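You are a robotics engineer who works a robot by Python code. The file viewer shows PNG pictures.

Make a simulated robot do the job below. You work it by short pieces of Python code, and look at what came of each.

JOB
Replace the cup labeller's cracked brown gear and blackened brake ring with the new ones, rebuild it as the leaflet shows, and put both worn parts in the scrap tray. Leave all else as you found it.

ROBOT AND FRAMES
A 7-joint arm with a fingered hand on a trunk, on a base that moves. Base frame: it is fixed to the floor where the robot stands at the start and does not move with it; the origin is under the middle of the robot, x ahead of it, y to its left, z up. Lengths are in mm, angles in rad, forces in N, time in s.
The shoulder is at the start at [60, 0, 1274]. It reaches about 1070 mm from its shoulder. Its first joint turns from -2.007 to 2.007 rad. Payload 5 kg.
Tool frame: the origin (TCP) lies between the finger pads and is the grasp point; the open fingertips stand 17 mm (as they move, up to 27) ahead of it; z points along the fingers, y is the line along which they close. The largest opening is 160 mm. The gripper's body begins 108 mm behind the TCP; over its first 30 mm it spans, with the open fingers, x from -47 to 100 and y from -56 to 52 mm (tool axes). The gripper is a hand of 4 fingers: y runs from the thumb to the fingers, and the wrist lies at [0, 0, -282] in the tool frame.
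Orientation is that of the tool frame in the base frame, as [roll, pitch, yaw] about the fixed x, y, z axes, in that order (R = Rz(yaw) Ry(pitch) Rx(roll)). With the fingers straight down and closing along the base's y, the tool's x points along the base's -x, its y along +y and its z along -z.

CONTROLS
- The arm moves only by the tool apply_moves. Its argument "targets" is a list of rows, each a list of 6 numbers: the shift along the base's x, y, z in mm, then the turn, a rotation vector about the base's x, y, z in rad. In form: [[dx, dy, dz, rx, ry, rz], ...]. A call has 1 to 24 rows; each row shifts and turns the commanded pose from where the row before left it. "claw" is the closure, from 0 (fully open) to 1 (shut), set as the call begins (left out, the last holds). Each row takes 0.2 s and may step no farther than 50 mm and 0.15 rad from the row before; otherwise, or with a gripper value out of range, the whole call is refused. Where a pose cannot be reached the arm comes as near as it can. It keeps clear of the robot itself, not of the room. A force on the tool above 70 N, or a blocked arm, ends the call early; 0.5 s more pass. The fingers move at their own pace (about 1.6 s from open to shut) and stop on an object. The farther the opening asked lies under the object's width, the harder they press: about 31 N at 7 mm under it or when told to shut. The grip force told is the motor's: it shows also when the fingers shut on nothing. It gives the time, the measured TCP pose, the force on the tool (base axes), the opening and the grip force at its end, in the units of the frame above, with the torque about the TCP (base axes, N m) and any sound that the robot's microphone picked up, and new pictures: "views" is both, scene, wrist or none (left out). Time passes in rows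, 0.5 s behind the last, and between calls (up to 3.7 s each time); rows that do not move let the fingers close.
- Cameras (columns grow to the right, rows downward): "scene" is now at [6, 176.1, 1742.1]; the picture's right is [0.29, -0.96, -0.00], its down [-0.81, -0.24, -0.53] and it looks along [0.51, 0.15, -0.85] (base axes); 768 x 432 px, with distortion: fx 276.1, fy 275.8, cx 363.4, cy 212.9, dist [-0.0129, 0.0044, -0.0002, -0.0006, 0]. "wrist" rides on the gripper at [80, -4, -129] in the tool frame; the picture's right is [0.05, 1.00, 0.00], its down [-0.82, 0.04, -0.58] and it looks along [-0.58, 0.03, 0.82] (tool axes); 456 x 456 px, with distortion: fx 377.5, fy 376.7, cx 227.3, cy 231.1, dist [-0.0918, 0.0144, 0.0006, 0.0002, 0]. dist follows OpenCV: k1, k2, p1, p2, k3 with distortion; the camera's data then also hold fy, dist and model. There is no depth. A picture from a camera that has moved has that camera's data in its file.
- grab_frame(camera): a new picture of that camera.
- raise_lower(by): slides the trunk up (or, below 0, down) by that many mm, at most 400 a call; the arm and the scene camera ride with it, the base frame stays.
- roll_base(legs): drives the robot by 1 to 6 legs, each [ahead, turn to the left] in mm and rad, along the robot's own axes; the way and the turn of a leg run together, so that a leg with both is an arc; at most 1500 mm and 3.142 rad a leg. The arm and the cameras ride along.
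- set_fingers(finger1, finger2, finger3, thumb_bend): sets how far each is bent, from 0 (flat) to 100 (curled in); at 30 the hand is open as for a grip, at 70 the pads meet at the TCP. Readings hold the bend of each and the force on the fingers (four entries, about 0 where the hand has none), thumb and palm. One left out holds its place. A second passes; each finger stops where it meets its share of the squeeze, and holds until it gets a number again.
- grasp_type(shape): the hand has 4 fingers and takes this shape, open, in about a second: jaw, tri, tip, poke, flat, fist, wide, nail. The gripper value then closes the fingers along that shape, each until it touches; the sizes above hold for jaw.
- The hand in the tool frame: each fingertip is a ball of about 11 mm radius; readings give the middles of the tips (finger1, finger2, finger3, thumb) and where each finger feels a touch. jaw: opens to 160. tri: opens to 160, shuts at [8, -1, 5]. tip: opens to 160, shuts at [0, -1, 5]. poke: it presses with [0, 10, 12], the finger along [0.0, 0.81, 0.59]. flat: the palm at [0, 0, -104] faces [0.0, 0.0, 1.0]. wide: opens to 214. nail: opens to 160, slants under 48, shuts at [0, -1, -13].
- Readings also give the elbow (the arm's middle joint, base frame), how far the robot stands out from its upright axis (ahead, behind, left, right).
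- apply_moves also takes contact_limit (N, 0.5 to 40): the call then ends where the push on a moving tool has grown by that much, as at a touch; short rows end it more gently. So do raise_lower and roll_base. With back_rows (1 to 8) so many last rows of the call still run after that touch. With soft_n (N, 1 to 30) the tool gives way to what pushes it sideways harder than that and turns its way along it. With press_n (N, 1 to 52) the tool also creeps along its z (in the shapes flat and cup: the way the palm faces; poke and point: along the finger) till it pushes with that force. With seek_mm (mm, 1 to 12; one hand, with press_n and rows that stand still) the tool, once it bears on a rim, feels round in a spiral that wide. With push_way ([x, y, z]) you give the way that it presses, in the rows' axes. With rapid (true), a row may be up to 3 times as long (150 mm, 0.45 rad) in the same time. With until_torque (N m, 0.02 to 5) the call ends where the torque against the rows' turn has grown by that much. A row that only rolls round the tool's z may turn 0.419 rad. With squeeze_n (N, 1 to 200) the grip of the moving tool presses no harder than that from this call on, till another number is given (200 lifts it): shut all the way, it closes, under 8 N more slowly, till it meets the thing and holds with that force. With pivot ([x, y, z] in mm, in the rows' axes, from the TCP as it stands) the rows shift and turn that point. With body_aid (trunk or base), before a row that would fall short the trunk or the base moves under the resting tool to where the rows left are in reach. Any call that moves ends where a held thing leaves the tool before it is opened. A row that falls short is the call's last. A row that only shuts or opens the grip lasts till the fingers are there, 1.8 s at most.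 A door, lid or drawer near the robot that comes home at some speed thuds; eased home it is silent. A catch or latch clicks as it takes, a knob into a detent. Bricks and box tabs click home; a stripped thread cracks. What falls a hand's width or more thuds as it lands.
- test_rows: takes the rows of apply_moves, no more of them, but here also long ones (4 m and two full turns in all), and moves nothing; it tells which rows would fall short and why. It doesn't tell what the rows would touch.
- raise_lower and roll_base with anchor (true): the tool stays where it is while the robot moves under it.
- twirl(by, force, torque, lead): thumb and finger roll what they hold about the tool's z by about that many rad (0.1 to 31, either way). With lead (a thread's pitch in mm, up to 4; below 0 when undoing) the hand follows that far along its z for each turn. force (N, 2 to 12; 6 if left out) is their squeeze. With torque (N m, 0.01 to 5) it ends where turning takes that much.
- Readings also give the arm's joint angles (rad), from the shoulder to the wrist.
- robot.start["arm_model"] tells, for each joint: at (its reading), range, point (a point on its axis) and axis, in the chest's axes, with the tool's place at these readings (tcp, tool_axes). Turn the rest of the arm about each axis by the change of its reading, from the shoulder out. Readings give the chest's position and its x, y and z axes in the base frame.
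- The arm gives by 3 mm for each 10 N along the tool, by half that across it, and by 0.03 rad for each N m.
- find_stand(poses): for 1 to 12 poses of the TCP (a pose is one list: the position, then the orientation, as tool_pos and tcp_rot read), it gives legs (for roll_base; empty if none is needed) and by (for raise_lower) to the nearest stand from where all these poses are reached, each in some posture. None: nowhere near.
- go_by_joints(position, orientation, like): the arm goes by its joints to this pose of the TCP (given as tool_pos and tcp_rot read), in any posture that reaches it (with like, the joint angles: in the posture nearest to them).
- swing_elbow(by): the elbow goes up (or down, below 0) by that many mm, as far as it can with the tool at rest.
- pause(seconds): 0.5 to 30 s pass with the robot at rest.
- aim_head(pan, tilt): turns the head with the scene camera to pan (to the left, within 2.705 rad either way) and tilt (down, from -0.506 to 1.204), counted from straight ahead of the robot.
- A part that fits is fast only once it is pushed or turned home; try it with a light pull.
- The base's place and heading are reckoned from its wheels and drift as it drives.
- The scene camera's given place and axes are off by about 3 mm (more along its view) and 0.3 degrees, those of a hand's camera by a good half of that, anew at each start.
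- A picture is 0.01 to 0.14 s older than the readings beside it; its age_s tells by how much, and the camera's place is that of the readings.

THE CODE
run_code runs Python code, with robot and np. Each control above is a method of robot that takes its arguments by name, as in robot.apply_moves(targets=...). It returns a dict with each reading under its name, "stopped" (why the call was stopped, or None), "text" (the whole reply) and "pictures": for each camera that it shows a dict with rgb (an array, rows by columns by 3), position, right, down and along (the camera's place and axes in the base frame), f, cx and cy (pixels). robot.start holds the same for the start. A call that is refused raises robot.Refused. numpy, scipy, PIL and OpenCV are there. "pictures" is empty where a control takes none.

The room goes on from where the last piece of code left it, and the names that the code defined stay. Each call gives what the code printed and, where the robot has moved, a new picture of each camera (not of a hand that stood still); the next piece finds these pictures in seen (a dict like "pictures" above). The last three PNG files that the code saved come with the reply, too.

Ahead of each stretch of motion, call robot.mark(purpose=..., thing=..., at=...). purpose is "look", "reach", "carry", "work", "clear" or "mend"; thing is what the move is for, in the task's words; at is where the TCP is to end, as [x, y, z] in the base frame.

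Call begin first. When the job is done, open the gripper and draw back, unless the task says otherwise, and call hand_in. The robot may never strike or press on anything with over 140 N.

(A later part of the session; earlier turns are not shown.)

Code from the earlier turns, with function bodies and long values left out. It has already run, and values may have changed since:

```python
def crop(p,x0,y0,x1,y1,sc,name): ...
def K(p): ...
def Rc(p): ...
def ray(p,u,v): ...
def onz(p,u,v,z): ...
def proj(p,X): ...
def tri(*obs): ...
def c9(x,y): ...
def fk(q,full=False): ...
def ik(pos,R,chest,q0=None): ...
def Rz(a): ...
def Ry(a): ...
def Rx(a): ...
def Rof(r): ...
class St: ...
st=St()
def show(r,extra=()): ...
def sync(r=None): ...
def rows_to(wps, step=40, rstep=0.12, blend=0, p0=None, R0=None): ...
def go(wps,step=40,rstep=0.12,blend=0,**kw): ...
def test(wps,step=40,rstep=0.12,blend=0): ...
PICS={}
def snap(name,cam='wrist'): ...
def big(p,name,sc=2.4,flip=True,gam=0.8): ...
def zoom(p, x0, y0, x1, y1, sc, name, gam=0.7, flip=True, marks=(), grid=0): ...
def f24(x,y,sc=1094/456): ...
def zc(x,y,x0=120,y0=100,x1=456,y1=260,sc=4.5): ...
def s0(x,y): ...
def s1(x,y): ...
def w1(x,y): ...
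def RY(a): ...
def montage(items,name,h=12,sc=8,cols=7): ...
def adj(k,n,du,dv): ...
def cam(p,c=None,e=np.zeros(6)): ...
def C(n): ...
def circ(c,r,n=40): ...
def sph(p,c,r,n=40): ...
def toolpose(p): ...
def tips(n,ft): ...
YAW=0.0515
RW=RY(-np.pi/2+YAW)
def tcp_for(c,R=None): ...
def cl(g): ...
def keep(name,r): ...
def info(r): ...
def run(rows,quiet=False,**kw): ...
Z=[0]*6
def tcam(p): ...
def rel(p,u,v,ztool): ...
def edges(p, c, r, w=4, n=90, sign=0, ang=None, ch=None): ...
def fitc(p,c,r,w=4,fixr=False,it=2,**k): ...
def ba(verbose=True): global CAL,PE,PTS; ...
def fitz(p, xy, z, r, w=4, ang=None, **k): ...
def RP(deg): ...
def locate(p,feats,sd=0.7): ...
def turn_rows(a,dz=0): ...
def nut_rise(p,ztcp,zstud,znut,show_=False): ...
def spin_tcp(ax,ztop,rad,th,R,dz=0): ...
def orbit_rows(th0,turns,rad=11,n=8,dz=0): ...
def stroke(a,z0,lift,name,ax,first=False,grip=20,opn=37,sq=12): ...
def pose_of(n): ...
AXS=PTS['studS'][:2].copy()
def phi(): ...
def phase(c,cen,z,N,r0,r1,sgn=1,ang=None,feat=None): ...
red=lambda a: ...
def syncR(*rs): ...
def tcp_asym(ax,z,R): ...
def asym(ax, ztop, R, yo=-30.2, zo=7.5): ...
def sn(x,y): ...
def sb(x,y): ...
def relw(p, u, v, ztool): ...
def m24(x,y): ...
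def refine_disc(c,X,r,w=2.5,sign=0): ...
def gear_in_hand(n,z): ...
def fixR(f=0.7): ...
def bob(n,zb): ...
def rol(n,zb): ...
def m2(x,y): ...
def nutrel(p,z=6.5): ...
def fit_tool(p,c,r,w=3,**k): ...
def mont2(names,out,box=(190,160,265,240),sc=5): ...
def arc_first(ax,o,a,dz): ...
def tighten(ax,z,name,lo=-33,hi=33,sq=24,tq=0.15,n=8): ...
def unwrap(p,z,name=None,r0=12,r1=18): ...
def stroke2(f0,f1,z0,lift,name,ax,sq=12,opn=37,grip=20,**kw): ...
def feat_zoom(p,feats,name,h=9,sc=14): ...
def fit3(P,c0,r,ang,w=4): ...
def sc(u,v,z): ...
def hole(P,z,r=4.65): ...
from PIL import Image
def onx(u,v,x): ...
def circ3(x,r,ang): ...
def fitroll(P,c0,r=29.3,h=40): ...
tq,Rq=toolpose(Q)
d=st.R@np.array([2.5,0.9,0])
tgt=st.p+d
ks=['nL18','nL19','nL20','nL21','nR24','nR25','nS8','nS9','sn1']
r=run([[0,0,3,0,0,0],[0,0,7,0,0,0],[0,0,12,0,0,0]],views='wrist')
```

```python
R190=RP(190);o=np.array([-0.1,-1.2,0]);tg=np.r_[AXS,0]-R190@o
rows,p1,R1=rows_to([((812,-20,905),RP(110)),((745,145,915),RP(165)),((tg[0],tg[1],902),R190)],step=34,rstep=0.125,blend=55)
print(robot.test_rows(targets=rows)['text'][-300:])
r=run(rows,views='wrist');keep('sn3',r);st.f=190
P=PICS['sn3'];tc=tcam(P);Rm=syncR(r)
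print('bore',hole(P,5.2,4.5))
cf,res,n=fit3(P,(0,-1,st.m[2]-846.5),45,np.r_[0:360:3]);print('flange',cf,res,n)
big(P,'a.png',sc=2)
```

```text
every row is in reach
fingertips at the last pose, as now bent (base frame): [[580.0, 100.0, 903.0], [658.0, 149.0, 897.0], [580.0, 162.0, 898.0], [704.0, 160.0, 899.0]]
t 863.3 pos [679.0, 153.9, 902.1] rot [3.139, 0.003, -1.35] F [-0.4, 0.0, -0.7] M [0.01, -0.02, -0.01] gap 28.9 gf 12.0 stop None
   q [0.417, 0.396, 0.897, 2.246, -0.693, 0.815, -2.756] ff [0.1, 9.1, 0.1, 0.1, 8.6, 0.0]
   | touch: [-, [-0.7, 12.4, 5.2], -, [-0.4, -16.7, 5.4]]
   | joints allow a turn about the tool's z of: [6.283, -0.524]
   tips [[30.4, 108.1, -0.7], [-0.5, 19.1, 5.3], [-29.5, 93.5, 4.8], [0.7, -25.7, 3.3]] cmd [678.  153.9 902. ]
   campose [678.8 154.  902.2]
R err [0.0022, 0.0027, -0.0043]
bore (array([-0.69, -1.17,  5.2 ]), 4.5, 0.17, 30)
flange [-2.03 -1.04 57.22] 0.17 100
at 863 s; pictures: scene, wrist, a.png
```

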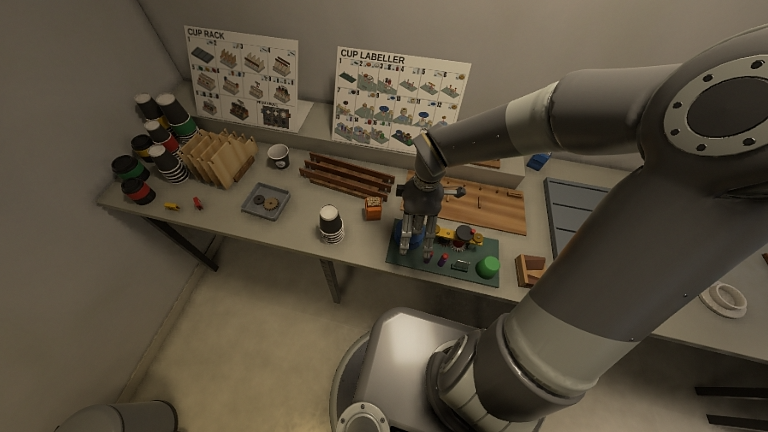

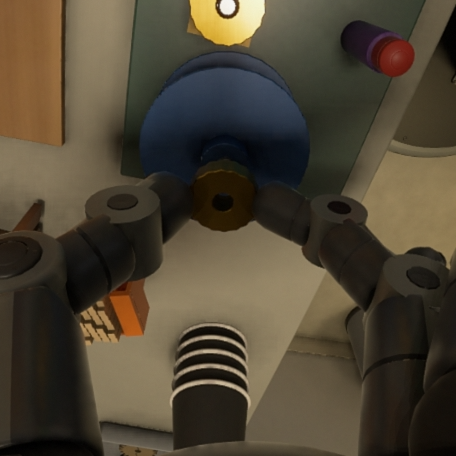

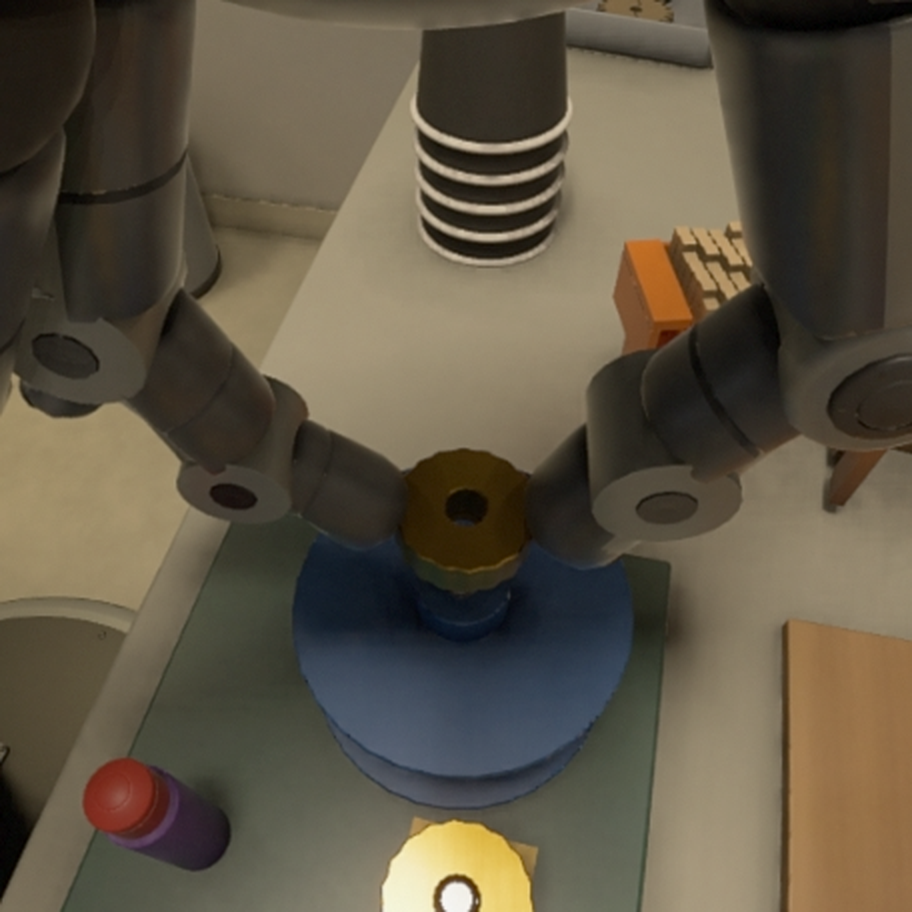

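```python
zf=st.m[2]-846.4
f1=fitc(tc,(-1.4,-1,zf),45,3,fixr=True,ang=np.r_[-100:101:2]);print('flange',f1)
h1=fitc(tc,(-1.2,-1,zf-12),12,3,fixr=True,ang=np.r_[-70:71:4]);print('hubtop',h1)
h2=fitc(tc,(-1.2,-1,zf),12,3,fixr=True,ang=np.r_[-50:51:4]);print('hubfoot',h2)
for k in ('sn1','sn2','sn3'):
    t_=tcam(PICS[k])
    print(k,'top',fitc(t_,(-0.5,-1.1,5.2),14.9,3,fixr=True,ang=np.r_[-55:56:2,125:236:2]),'bore',fitc(t_,(-0.5,-1.1,5.2),4.5,2.5,fixr=True,ang=np.r_[0:360:5]),'bottom',fitc(t_,(-0.5,-1.1,18.4),14.9,3,fixr=True,ang=np.r_[-55:56:2]))
Q=PICS['tf6'];zq=toolpose(Q)[0][2]-846.4
a=fitc(tcam(Q),(0,0,zq),45,3,fixr=True,ang=np.r_[-100:101:2]);b=fitc(tcam(Q),(0,0,zq-28.5),2.95,3,fixr=True,ang=np.r_[0:360:8]);print(a,b,Rq@(a[0]-b[0]))
zoom(P,185,125,260,240,8,'a.png',gam=0.55)
print(Rm.round(3))
```

```text
flange (array([-1.87, -1.03, 55.76]), 45, 0.11, 101)
hubtop (array([-1.28, -1.42, 43.76]), 12, 0.15, 31)
hubfoot (array([-1.71, -0.77, 55.76]), 12, 0.12, 23)
sn1 top (array([-0.47, -0.66,  5.2 ]), 14.9, 0.13, 112) bore (array([-0.51, -0.59,  5.2 ]), 4.5, 0.11, 72) bottom (array([-1.86, -0.7 , 18.4 ]), 14.9, 0.11, 48)
sn2 top (array([-0.23, -1.21,  5.2 ]), 14.9, 0.26, 112) bore (array([-0.19, -1.22,  5.2 ]), 4.5, 0.0, 72) bottom (array([-1.63, -1.13, 18.4 ]), 14.9, 0.12, 56)
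sn3 top (array([ 0.36, -1.07,  5.2 ]), 14.9, 0.22, 85) bore (array([ 0.32, -1.52,  5.2 ]), 4.5, 0.15, 64) bottom (array([-1.48, -1.19, 18.4 ]), 14.9, 0.19, 56)
(array([ 0.55,  0.11, 53.72]), 45, 0.12, 100) (array([-0.46, -0.21, 25.22]), 2.95, 0.11, 38) [  0.33   0.99 -28.5 ]
[[ 0.22 -0.98 -0.  ]
 [-0.98 -0.22  0.  ]
 [-0.    0.   -1.  ]]
at 863 s; pictures: a.png
```

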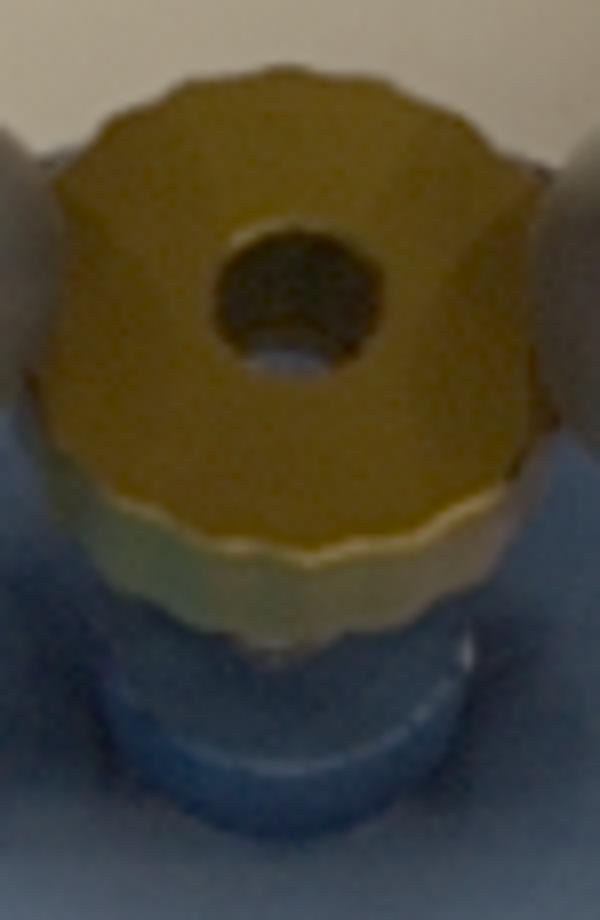

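```python
d=st.R@np.array([-0.3,0.5,0])
r=run([[float(d[0]),float(d[1]),-4,0,0,0]]+[[0,0,-2.5,0,0,0]]*6+[[0,0,-1.5,0,0,0]]*3,contact_limit=2.5,views='wrist');keep('sn4',r)
P=PICS['sn4'];tc=tcam(P)
print('bore',hole(P,5.2,4.5))
big(P,'a.png',sc=2);mont2(['sn3','sn4','nS8','nS7'],'b.png',box=(175,140,275,250),sc=3)
```

```text
t 865.5 pos [676.9, 155.1, 882.9] rot [3.139, 0.003, -1.348] F [-0.8, 2.1, 0.2] M [0.01, 0.0, 0.0] gap 28.6 gf 12.2 stop stopped in row 9: the force on the tool changed by as much as was asked; the commanded pose now lies on the row's line, as far along as the tool got
   q [0.377, 0.433, 0.855, 2.257, -0.735, 0.77, -2.697] ff [0.0, 8.9, 0.0, 0.0, 8.7, 0.0]
   | touch: [-, [0.4, 13.0, 5.5], -, [0.5, -15.7, 5.8]]
   | joints allow a turn about the tool's z of: [6.283, -0.524]
   | stopped in row 9: the force on the tool changed by as much as was asked; the commanded pose now lies on the row's line, as far along as the tool got
   tips [[30.4, 108.1, -0.7], [0.3, 20.7, 5.0], [-29.5, 93.5, 4.8], [0.7, -25.7, 3.3]] cmd [677.4 154.1 883.4]
   campose [677.7 154.2 883.9]
bore (array([-0.13, -1.31,  5.2 ]), 4.5, 0.16, 72)
at 865 s; pictures: scene, wrist, a.png, b.png
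```

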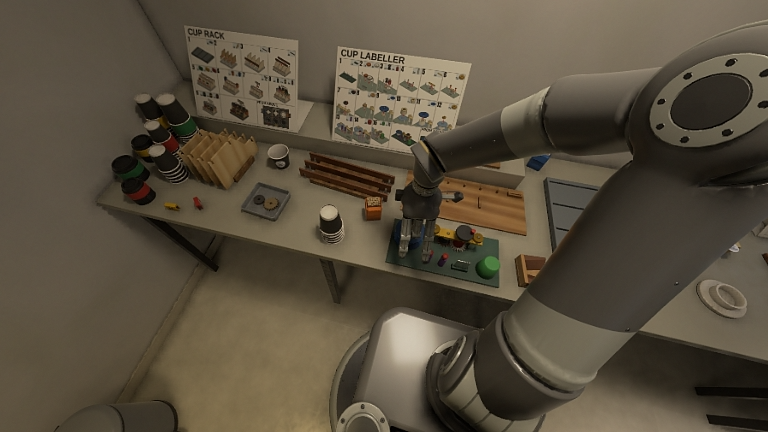

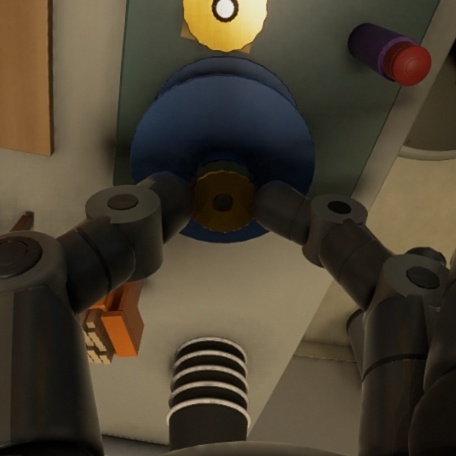

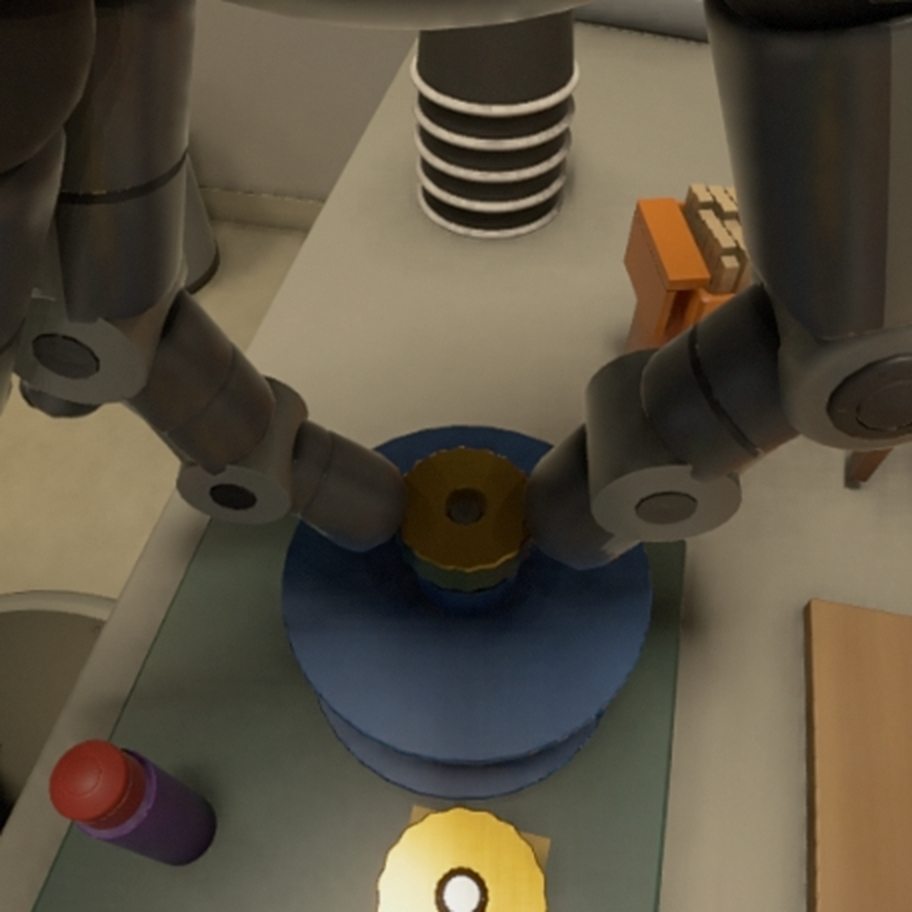

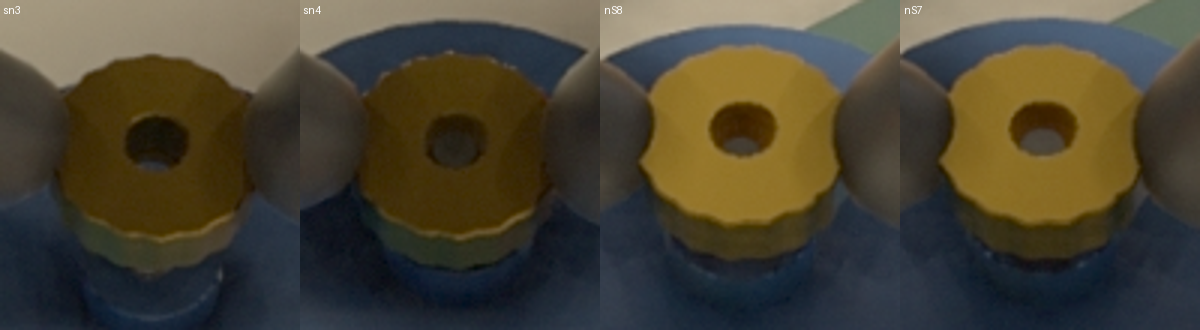

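```python
robot.mark(purpose='work',thing='knurled nut of the label spool',at=[679.2,154.2,877])
rows=arc_first((678.8,154.7),(-0.3,-1.3),np.radians(-245),-1.6)
print(np.round(rows,2))
r=run(rows,until_torque=0.2,views='wrist');keep('sn5',r);print(phi());st.f=-55 if not r['stopped'] else None
P=PICS['sn5'];print('bore',hole(P,5.2,4.5))
big(P,'a.png',sc=2);mont2(['sn4','sn5','nS7','nS6'],'b.png',box=(175,140,275,250),sc=3)
```

```text
[[ 0.1   0.17 -0.05  0.    0.   -0.14]
 [-0.06  0.49 -0.14  0.    0.   -0.38]
 [ 0.12  0.48 -0.14  0.    0.   -0.38]
 [ 0.29  0.4  -0.14  0.    0.   -0.38]
 [ 0.42  0.27 -0.14  0.    0.   -0.38]
 [ 0.49  0.09 -0.14  0.    0.   -0.38]
 [ 0.49 -0.09 -0.14  0.    0.   -0.38]
 [ 0.42 -0.27 -0.14  0.    0.   -0.38]
 [ 0.3  -0.4  -0.14  0.    0.   -0.38]
 [ 0.13 -0.48 -0.14  0.    0.   -0.38]
 [-0.06 -0.5  -0.14  0.    0.   -0.38]
 [-0.24 -0.44 -0.14  0.    0.   -0.38]]
t 868.3 pos [679.7, 154.4, 883.9] rot [-3.136, 0.002, 0.656] F [0.1, 0.0, 1.4] M [0.05, 0.02, -0.01] gap 28.0 gf 12.4 stop None
   q [-0.424, 0.309, -0.045, 2.25, -0.141, 0.682, 1.091] ff [0.0, 9.4, 0.0, 0.0, 10.1, 0.0]
   | touch: [-, [0.1, 12.5, 6.0], -, [-0.3, -16.9, 6.8]]
   | joints allow a turn about the tool's z of: [3.84, -4.712]
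   tips [[30.4, 108.1, -0.7], [0.3, 20.7, 5.0], [-29.5, 93.5, 4.8], [0.7, -25.7, 3.3]] cmd [679.8 153.9 881.8]
   campose [680.3 154.5 882.7]
-55.00000000000056
bore (array([-0.24, -1.06,  5.2 ]), 4.5, 0.12, 40)
at 868 s; pictures: scene, wrist, a.png, b.png
```

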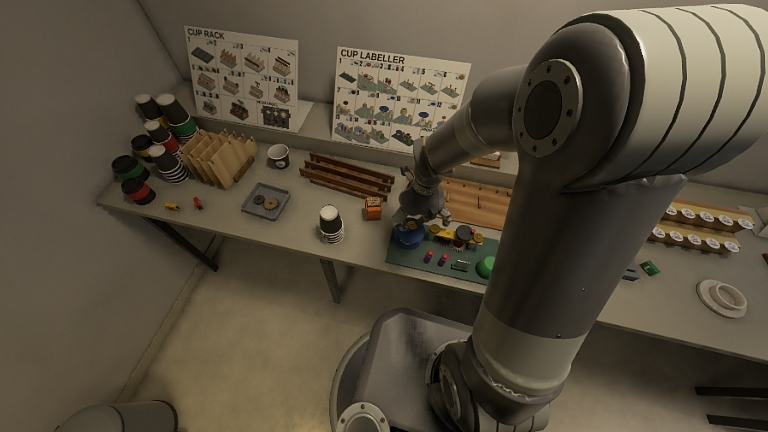

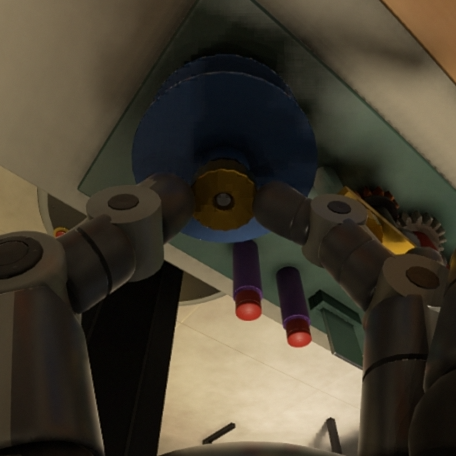

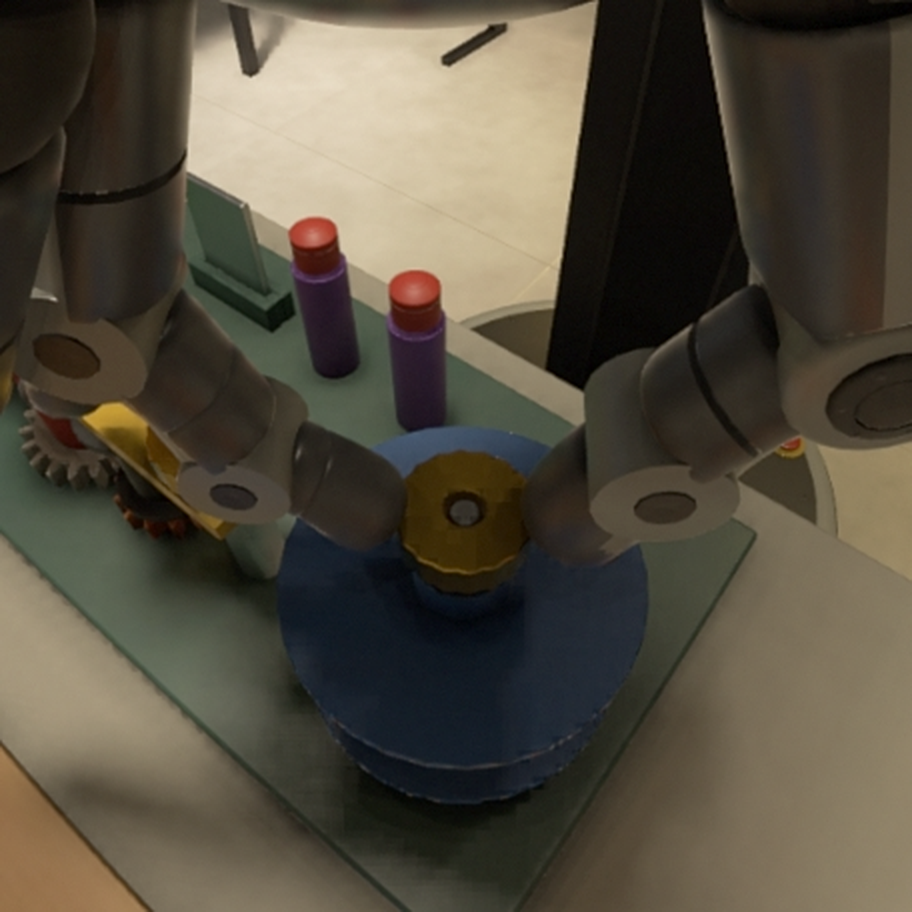

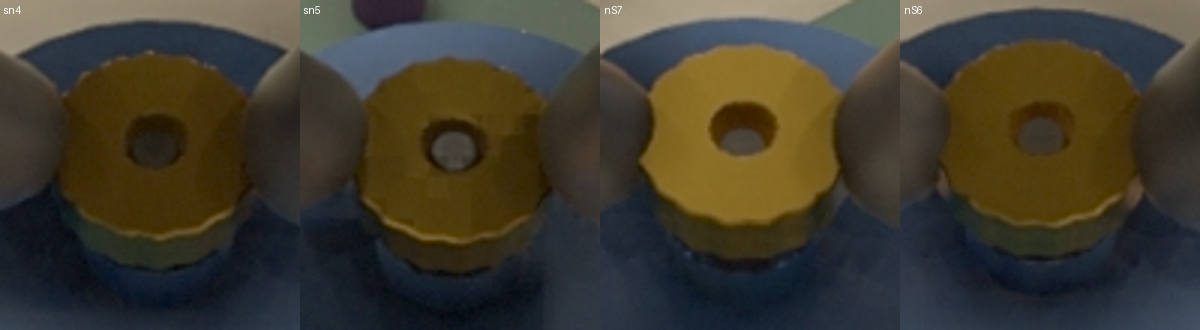

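```python
def nutz(k):
    P=PICS[k];tc=tcam(P);zt=(P['tp'][2]+toolpose(P)[0][2])/2
    f=fit3(P,(0,-0.6,zt-846.4),45,np.r_[-100:101:2])[0]
    b=fitc(tc,(f[0],f[1],4),4.5,3,fixr=True,ang=np.r_[0:360:5])[0]
    # height of the nut top from the bore's line of sight meeting the flange's axis
    o=tc['position'];z=o[2]+(b[2]-o[2])*(f[0]-o[0])/(b[0]-o[0])
    return 'flange',f,'bore',b,'nut top',round(846.4+f[2]-z,1)
print(nutz('sn4'),nutz('sn5'),sep='\n')
for i,z0 in enumerate((880.2,879.3)):
    r=stroke2(190,-55,z0,-0.85,'sn%d'%(6+i),AXS,until_torque=0.15)
    if r['stopped']: break
    print(nutz('sn%d'%(6+i)))
mont2(['sn4','sn5','sn6','sn7'],'b.png',box=(175,140,275,250),sc=3)
```

```text
('flange', array([-1.47, -1.89, 38.26]), 'bore', array([ 0.45, -1.29,  4.  ]), 'nut top', np.float64(877.5))
('flange', array([ 0.44, -0.87, 38.12]), 'bore', array([ 0.46, -1.2 ,  4.  ]), 'nut top', np.float64(880.5))
sn6 t 875.4 [679.1 154.3 879.3] [680.6 155.3 881. ] [1.3, 4.7, 0.4] 0.01 26.2 9.1 [-0.447, 0.312, -0.065, 2.251, -0.127, 0.668, 1.087] ['touch: [-, [0.4, 13.7, 6.4], -, [0.0, -15.2, 5.2]]'] None
('flange', array([-0.57,  0.05, 35.59]), 'bore', array([-0.51, -0.04,  4.  ]), 'nut top', np.float64(877.9))
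sn7 t 883.0 [679.1 154.3 878.4] [680.3 156.4 879. ] [0.0, 4.4, 0.0] -0.02 24.9 9.1 [-0.461, 0.314, -0.079, 2.255, -0.122, 0.658, 1.091] ['touch: [-, [-0.3, 13.8, 6.5], -, [-0.7, -15.6, 3.9]]'] None
('flange', array([-0.88,  0.18, 34.1 ]), 'bore', array([-1.37,  0.31,  4.  ]), 'nut top', np.float64(877.3))
at 883 s; pictures: scene, wrist, b.png
```

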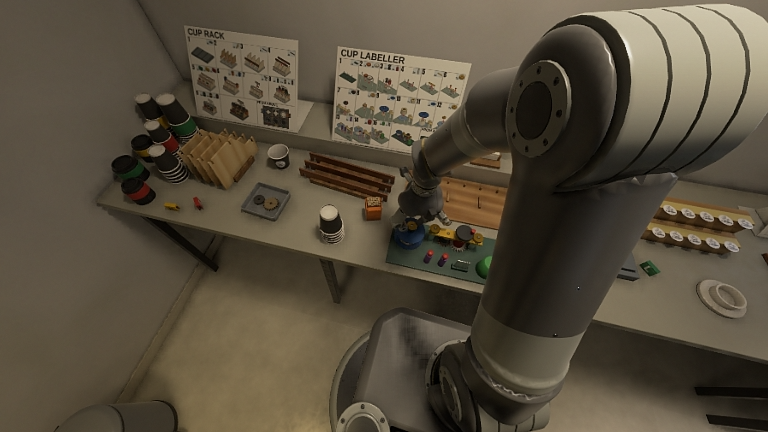

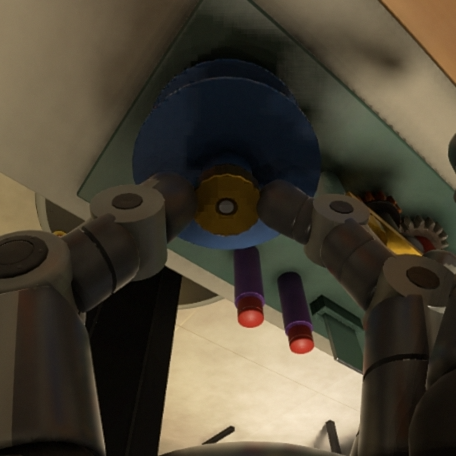

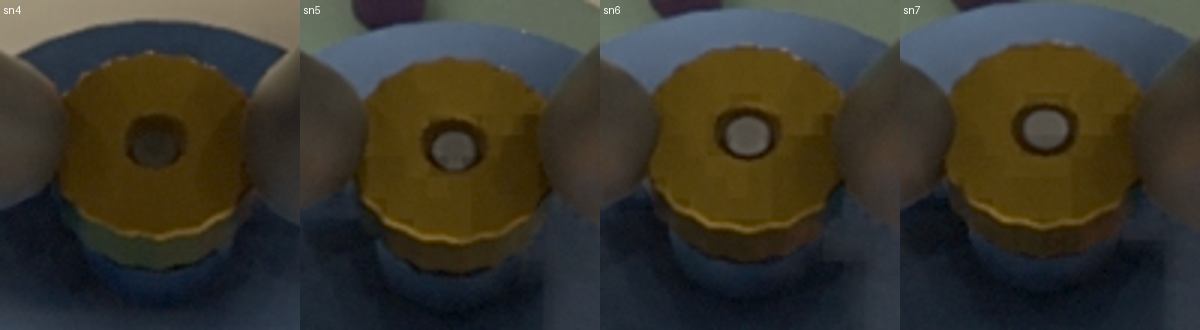

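```python
def depth(k):
    P=PICS[k];tc=tcam(P)
    b=fitc(tc,(-0.6,-0.4,4),14.9,4,fixr=True,ang=np.r_[-50:51:2,130:231:2])
    s=fitc(tc,(b[0][0],b[0][1],4),2.95,2.5,fixr=True,ang=np.r_[0:360:8])
    return k,b[0],s[0],'stud above nut',round((b[0][0]-s[0][0])*133/80,2)
for k in ('sn5','sn6','sn7'): print(depth(k))
AX2=np.array([679.4,155.2])
for i,z0 in enumerate((878.3,877.4)):
    r=stroke2(190,-55,z0,-0.85,'sn%d'%(8+i),AX2,until_torque=0.13)
    if r['stopped']: break
    print(depth('sn%d'%(8+i)))
mont2([k for k in ['sn7','sn8','sn9','nS1'] if k in PICS],'b.png',box=(175,140,275,250),sc=3)
```

```text
('sn5', array([ 1.  , -0.27,  4.  ]), array([ 2.02, -1.12,  4.  ]), 'stud above nut', np.float64(-1.69))
('sn6', array([-0.33, -0.17,  4.  ]), array([-0.22, -0.16,  4.  ]), 'stud above nut', np.float64(-0.19))
('sn7', array([-0.89,  0.18,  4.  ]), array([-1.25,  0.13,  4.  ]), 'stud above nut', np.float64(0.59))
sn8 t 890.4 [679.4 155.2 877.4] [679.9 156.2 878.3] [-1.1, 0.4, 0.7] 0.05 24.2 10.2 [-0.468, 0.319, -0.087, 2.253, -0.115, 0.661, 1.082] ['touch: [-, [1.1, 13.3, 6.3], -, [-1.2, -15.2, 3.4]]'] None
('sn8', array([-0.62,  0.29,  4.  ]), array([-1.42,  0.28,  4.  ]), 'stud above nut', np.float64(1.33))
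sn9 t 897.5 [679.4 155.2 876.5] [678.8 155.9 877.3] [1.9, 1.2, 0.1] 0.02 25.6 10.1 [-0.478, 0.321, -0.098, 2.257, -0.108, 0.656, 1.082] ['touch: [-, [1.3, 14.5, 5.3], -, [-0.3, -14.2, 4.1]]'] None
('sn9', array([-0.52,  0.32,  4.  ]), array([-1.83,  0.34,  4.  ]), 'stud above nut', np.float64(2.17))
at 897 s; pictures: scene, wrist, b.png
```

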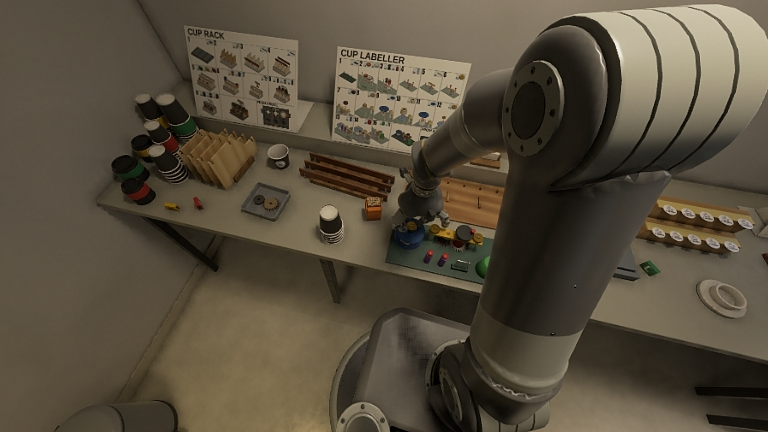

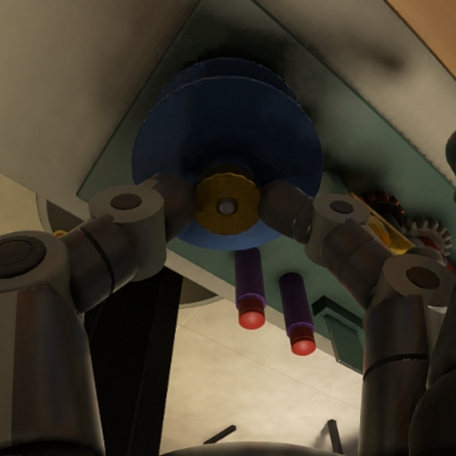

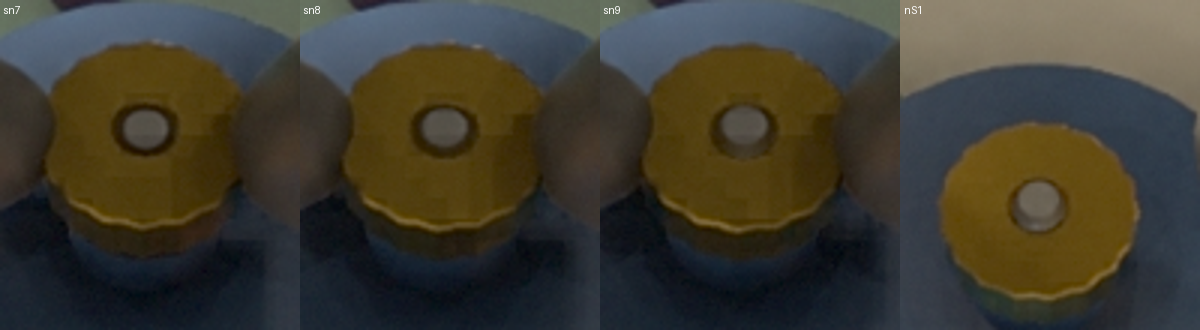

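```python
for k in ['nS2','nS2_0','nS2_1','nS2_2','nS3','nS4','nS5','nS6']:
    try: print(PICS[k]['tp'],depth(k))
    except Exception as e: print(k,e)
mont2(['nS2','nS2_0','nS2_1','nS2_2','nS3','nS4','nS5','sn9'],'b.png',box=(175,140,275,250),sc=3)
```

```text
[678.6 153.7 874.5] ('nS2', array([-1.47,  0.18,  4.  ]), array([-3.22,  0.15,  4.  ]), 'stud above nut', np.float64(2.91))
[679.  153.5 874.7] ('nS2_0', array([-1.93, -0.27,  4.  ]), array([-0.97, -0.23,  4.  ]), 'stud above nut', np.float64(-1.6))
[678.8 153.6 874.8] ('nS2_1', array([-1.54, -0.2 ,  4.  ]), array([-0.6 , -0.28,  4.  ]), 'stud above nut', np.float64(-1.57))
[679.1 153.9 874.6] ('nS2_2', array([-1.63,  0.14,  4.  ]), array([-3.03,  0.29,  4.  ]), 'stud above nut', np.float64(2.33))
[678.5 153.8 876.9] ('nS3', array([-1.24,  0.55,  4.  ]), array([-2.22,  0.53,  4.  ]), 'stud above nut', np.float64(1.62))
[678.5 154.3 879. ] ('nS4', array([-0.85,  0.8 ,  4.  ]), array([-1.06,  0.74,  4.  ]), 'stud above nut', np.float64(0.34))
[677.9 155.  880.1] ('nS5', array([-0.39,  0.48,  4.  ]), array([0.04, 0.46, 4.  ]), 'stud above nut', np.float64(-0.72))
[678.9 153.4 880.6] ('nS6', array([-1.1 ,  0.79,  4.  ]), array([-0.13,  0.72,  4.  ]), 'stud above nut', np.float64(-1.61))
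at 897 s; pictures: b.png
```

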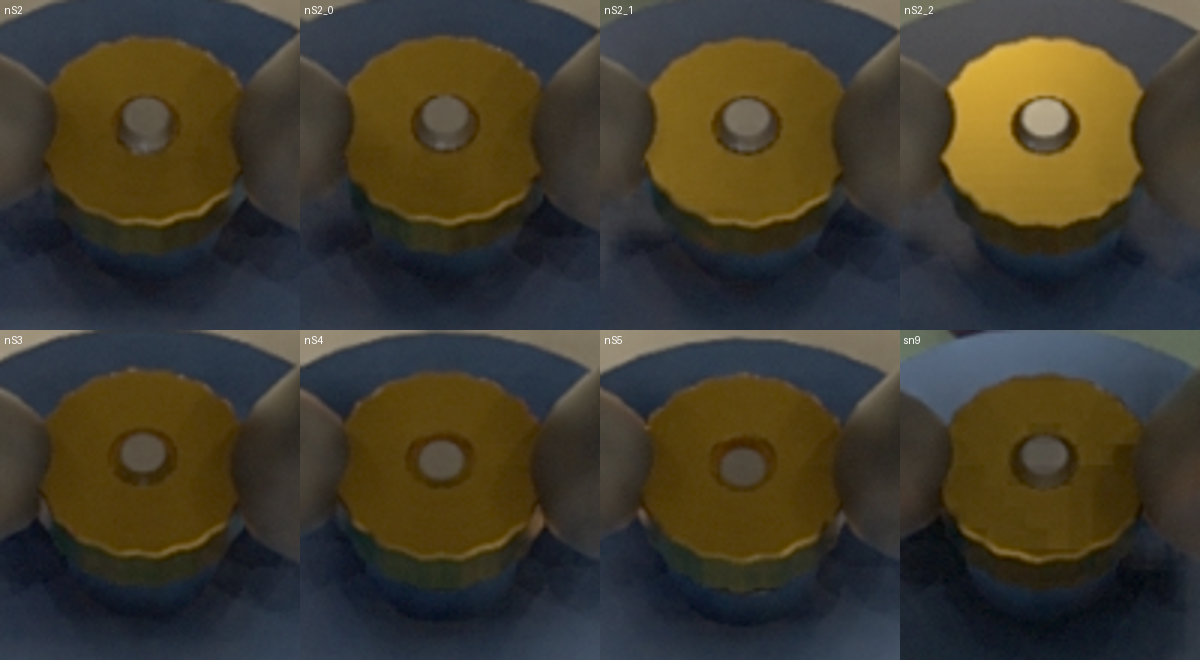

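```python
a=np.radians(190-st.f);n=len(turn_rows(a));d=np.r_[679.5,155.3,876.0]-st.p
r=run([Z]+[[*map(float,d/n),0,0,float(a/n)]]*n,claw=cl(37),quiet=True);print(r['stopped']);st.f=190
r=run([Z],claw=cl(18),squeeze_n=22,views='wrist');keep('sn10a',r)
a1=np.radians(-110);a2=np.radians(-135)
rows=[[0,0,-0.05,0,0,float(a1/7)]]*7+[[0,0,-0.025,0,0,float(a2/17)]]*17
r=run(rows,until_torque=0.19,views='wrist');keep('sn10',r)
Rm=syncR(r);y=Rm[:,1];print('phi cmd',phi(),'meas',np.degrees(np.arctan2(y[1],y[0])-YAW))
print(depth('sn10'))
mont2(['sn9','sn10a','sn10','nS2'],'b.png',box=(175,140,275,250),sc=3)
```

```text
None
t 902.7 pos [679.0, 156.0, 876.0] rot [-3.139, -0.001, -1.344] F [-0.6, 2.5, 0.3] M [-0.01, 0.02, -0.03] gap 25.4 gf 22.2 stop None
   q [0.332, 0.438, 0.808, 2.257, -0.735, 0.744, -2.686] ff [0.0, 19.9, 0.1, 0.1, 18.9, 0.1]
   | mean force: [-0.51, 0.46, 0.3]
   | touch: [-, [0.3, 14.9, 6.0], -, [-1.0, -14.8, 2.9]]
   | joints allow a turn about the tool's z of: [6.283, -0.524]
   tips [[30.3, 107.3, -1.1], [-0.8, 22.9, 5.8], [-30.7, 109.4, -4.0], [0.3, -23.5, 2.8]] cmd [679.5 155.3 876. ]
   campose [680.6 155.4 877. ]
t 907.9 pos [680.2, 155.8, 875.5] rot [3.139, -0.004, 0.659] F [1.1, 0.4, -0.2] M [-0.05, -0.05, 0.06] gap 24.8 gf 22.0 stop None
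   q [-0.483, 0.321, -0.101, 2.26, -0.108, 0.649, 1.082] ff [0.0, 20.1, 0.1, 0.0, 19.3, 0.0]
   | touch: [-, [1.4, 13.2, 6.0], -, [-1.5, -14.3, 3.1]]
   | joints allow a turn about the tool's z of: [3.665, -4.887]
   tips [[29.8, 103.4, 1.2], [-0.8, 22.9, 5.8], [-30.3, 94.9, 4.3], [0.3, -23.5, 2.8]] cmd [679.5 155.3 875.2]
   campose [679.  155.9 876.9]
R err [0.0005, -0.0032, -0.0031]
phi cmd -55.00000000000055 meas -55.17896945716577
('sn10', array([-0.41,  0.43,  4.  ]), array([0.25, 0.53, 4.  ]), 'stud above nut', np.float64(-1.09))
at 908 s; pictures: scene, wrist, b.png
```

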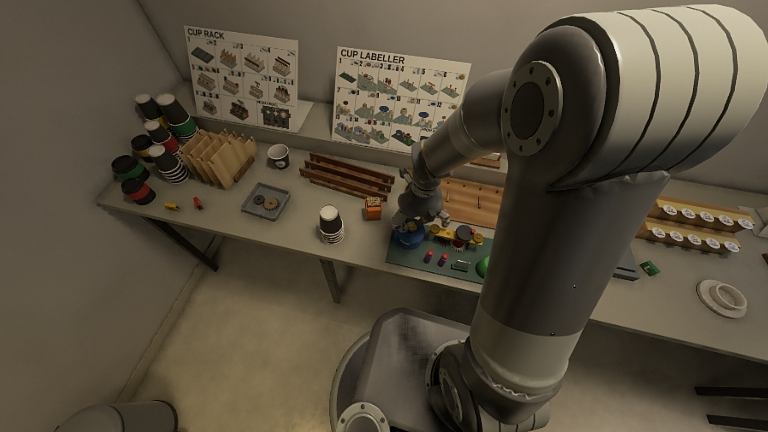

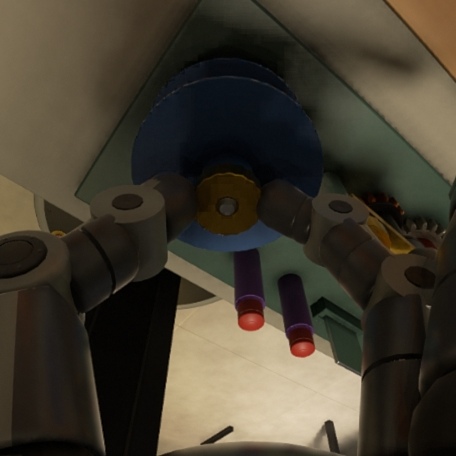

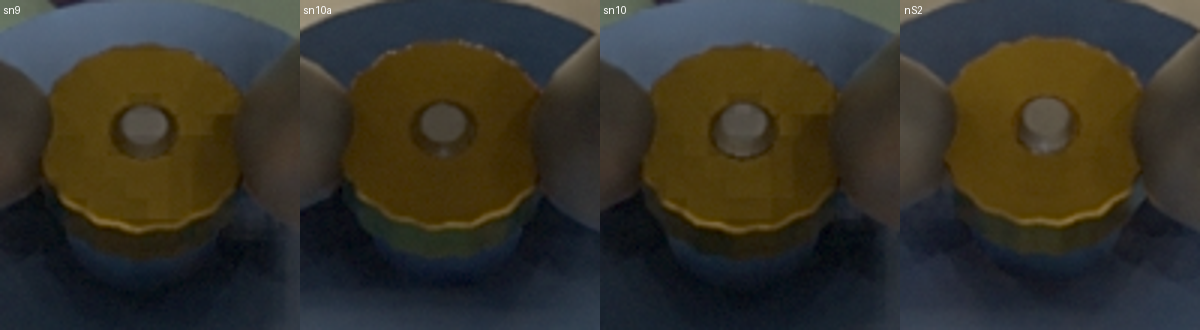

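```python
r=tighten(np.array([679.5,155.3]),875.4,'sn11',lo=-55,hi=45,sq=24,tq=0.2,n=16)
Rm=syncR(r);y=Rm[:,1];print('phi cmd',phi(),'meas',np.degrees(np.arctan2(y[1],y[0])-YAW))
mont2(['sn10','sn11a','sn11','nS2'],'b.png',box=(175,140,275,250),sc=3)
```

```text
t 911.6 pos [679.7, 155.8, 875.1] rot [-3.139, 0.0, 2.41] F [-0.1, -0.2, -0.1] M [0.0, -0.06, 0.02] gap 26.0 gf 24.4 stop None
   q [-0.145, 0.333, 0.271, 2.257, -0.337, 0.66, -0.466] ff [0.0, 21.9, 0.1, 0.1, 22.3, 0.0]
   | mean force: [-0.11, 0.06, 0.1]
   | touch: [-, [-0.6, 15.3, 5.7], -, [0.5, -15.5, 3.6]]
   | joints allow a turn about the tool's z of: [5.411, -3.142]
t 915.1 pos [677.9, 155.2, 875.8] rot [3.14, 0.0, 1.049] F [-1.3, 0.7, 0.8] M [-0.02, -0.04, 0.21] gap 25.0 gf 24.4 stop stopped in row 13: the torque grew by the amount asked; the commanded pose is now the measured one
   q [-0.41, 0.321, -0.021, 2.258, -0.159, 0.649, 0.737] ff [0.0, 21.2, 0.1, 0.1, 22.1, 0.0]
   | touch: [-, [-0.5, 14.7, 6.0], -, [0.0, -14.2, 2.6]]
   | joints allow a turn about the tool's z of: [4.189, -4.363]
   | stopped in row 13: the torque grew by the amount asked; the commanded pose is now the measured one
   tips [[30.2, 102.7, 1.1], [0.7, 22.1, 5.5], [-29.9, 93.2, 3.2], [0.5, -24.4, 2.9]] cmd [679.5 155.3 876.2]
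   campose [678.4 156.2 876.5]
R err [-0.0014, -0.0006, 0.0593]
phi cmd -36.25000000000001 meas -32.85422807312583
at 915 s; pictures: scene, wrist, b.png
```

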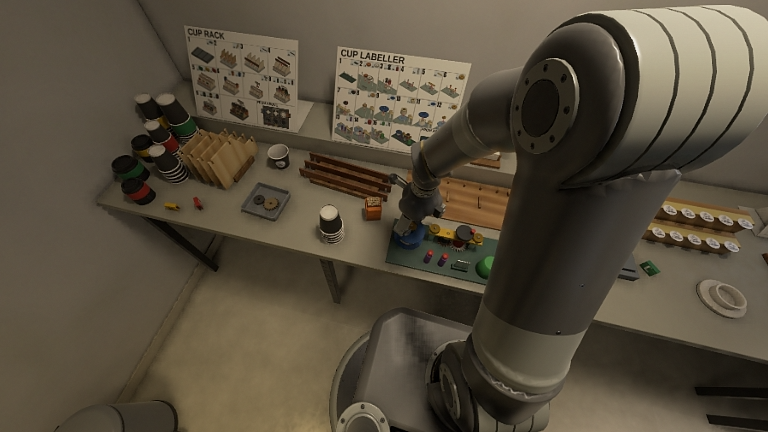

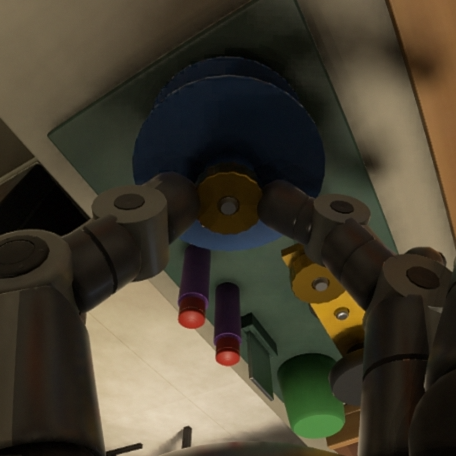

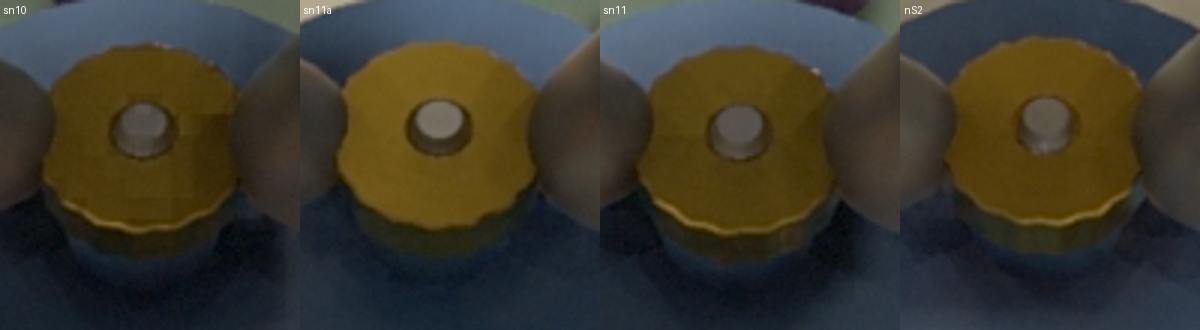

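```python
st.R=Rm;st.p=st.m.copy()
r=run([[0,0,0,0,0,-0.04]]*4+[Z]*2,until_torque=0.08,views='wrist');keep('sn12',r)
Rm=syncR(r);y=Rm[:,1];print('phi cmd',phi(),'meas',np.degrees(np.arctan2(y[1],y[0])-YAW))
mont2(['sn11a','sn11','sn12','nS2'],'b.png',box=(175,140,275,250),sc=3)
```

```text
t 916.5 pos [677.8, 155.3, 875.7] rot [3.136, -0.002, 0.938] F [-0.6, 0.8, 1.0] M [0.03, -0.02, 0.23] gap 25.0 gf 24.5 stop stopped in row 4: the torque grew by the amount asked; the commanded pose is now the measured one
   q [-0.436, 0.319, -0.047, 2.262, -0.145, 0.646, 0.841] ff [0.0, 22.0, 0.0, 0.0, 22.6, 0.0]
   | touch: [-, [0.6, 15.1, 5.9], -, [0.0, -14.0, 3.5]]
   | joints allow a turn about the tool's z of: [4.014, -4.538]
   | stopped in row 4: the torque grew by the amount asked; the commanded pose is now the measured one
   tips [[30.2, 102.7, 1.1], [0.7, 22.1, 5.5], [-29.9, 93.2, 3.2], [0.3, -23.4, 2.9]] cmd [678.1 155.7 876.2]
   campose [679.1 155.3 875.1]
R err [-0.0008, -0.0054, 0.0491]
phi cmd -42.021552795219 meas -39.21073832387953
at 916 s; pictures: scene, wrist, b.png
```

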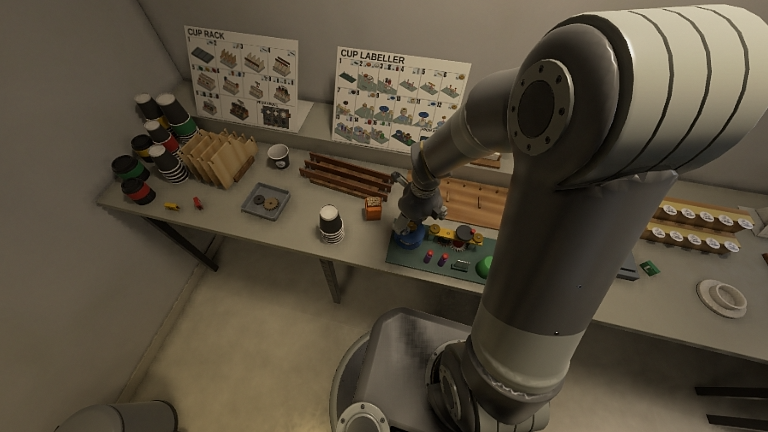

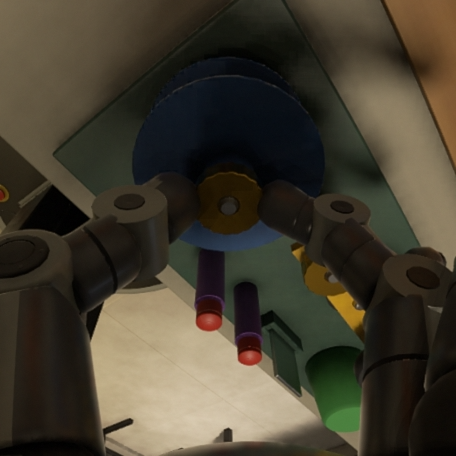

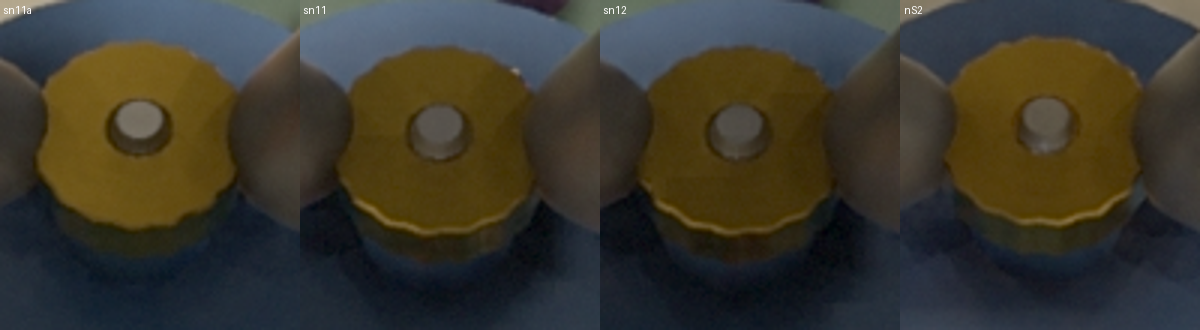

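```python
st.R=Rm;st.p=st.m.copy()
robot.mark(purpose='clear',thing='knurled nut of the label spool',at=[650,195,1020])
r=run([Z,[0,0,4,0,0,0],[0,0,14,0,0,0],[0,0,20,0,0,0]],claw=cl(44),quiet=True);print(r['force'],r['finger_gap'],r['stopped'])
r=go([((650,195,1020),RW)],step=32,claw=0,squeeze_n=200,views='both');keep('fin0',r)
PICS['finS']=r['pictures']['scene']
big(PICS['fin0'],'a.png',sc=2.6)
Image.fromarray(PICS['finS']['rgb']).crop((200,120,600,320)).resize((1600,800),Image.LANCZOS).save('b.png')
```

```text
[0.0, -0.5, -0.8] 45.8 None
t 920.4 pos [649.6, 195.4, 1020.5] rot [3.137, 0.004, 1.617] F [-0.1, -0.2, 0.0] M [-0.02, -0.02, 0.04] gap 159.0 gf 0.0 stop None
   q [-0.456, 0.031, 0.061, 2.164, -0.307, 1.105, 0.176] ff [0.0, 0.0, 0.0, 0.0, 0.1, 0.0]
   | joints allow a turn about the tool's z of: [2.793, -3.142]
   tips [[30.0, 123.8, -15.8], [0.3, 90.8, 5.5], [-30.6, 123.8, -13.9], [-0.3, -93.4, 4.7]] cmd [ 650.  195. 1020.]
   campose [ 651.1  195.1 1021.2]
at 920 s; pictures: scene, wrist, a.png, b.png
```

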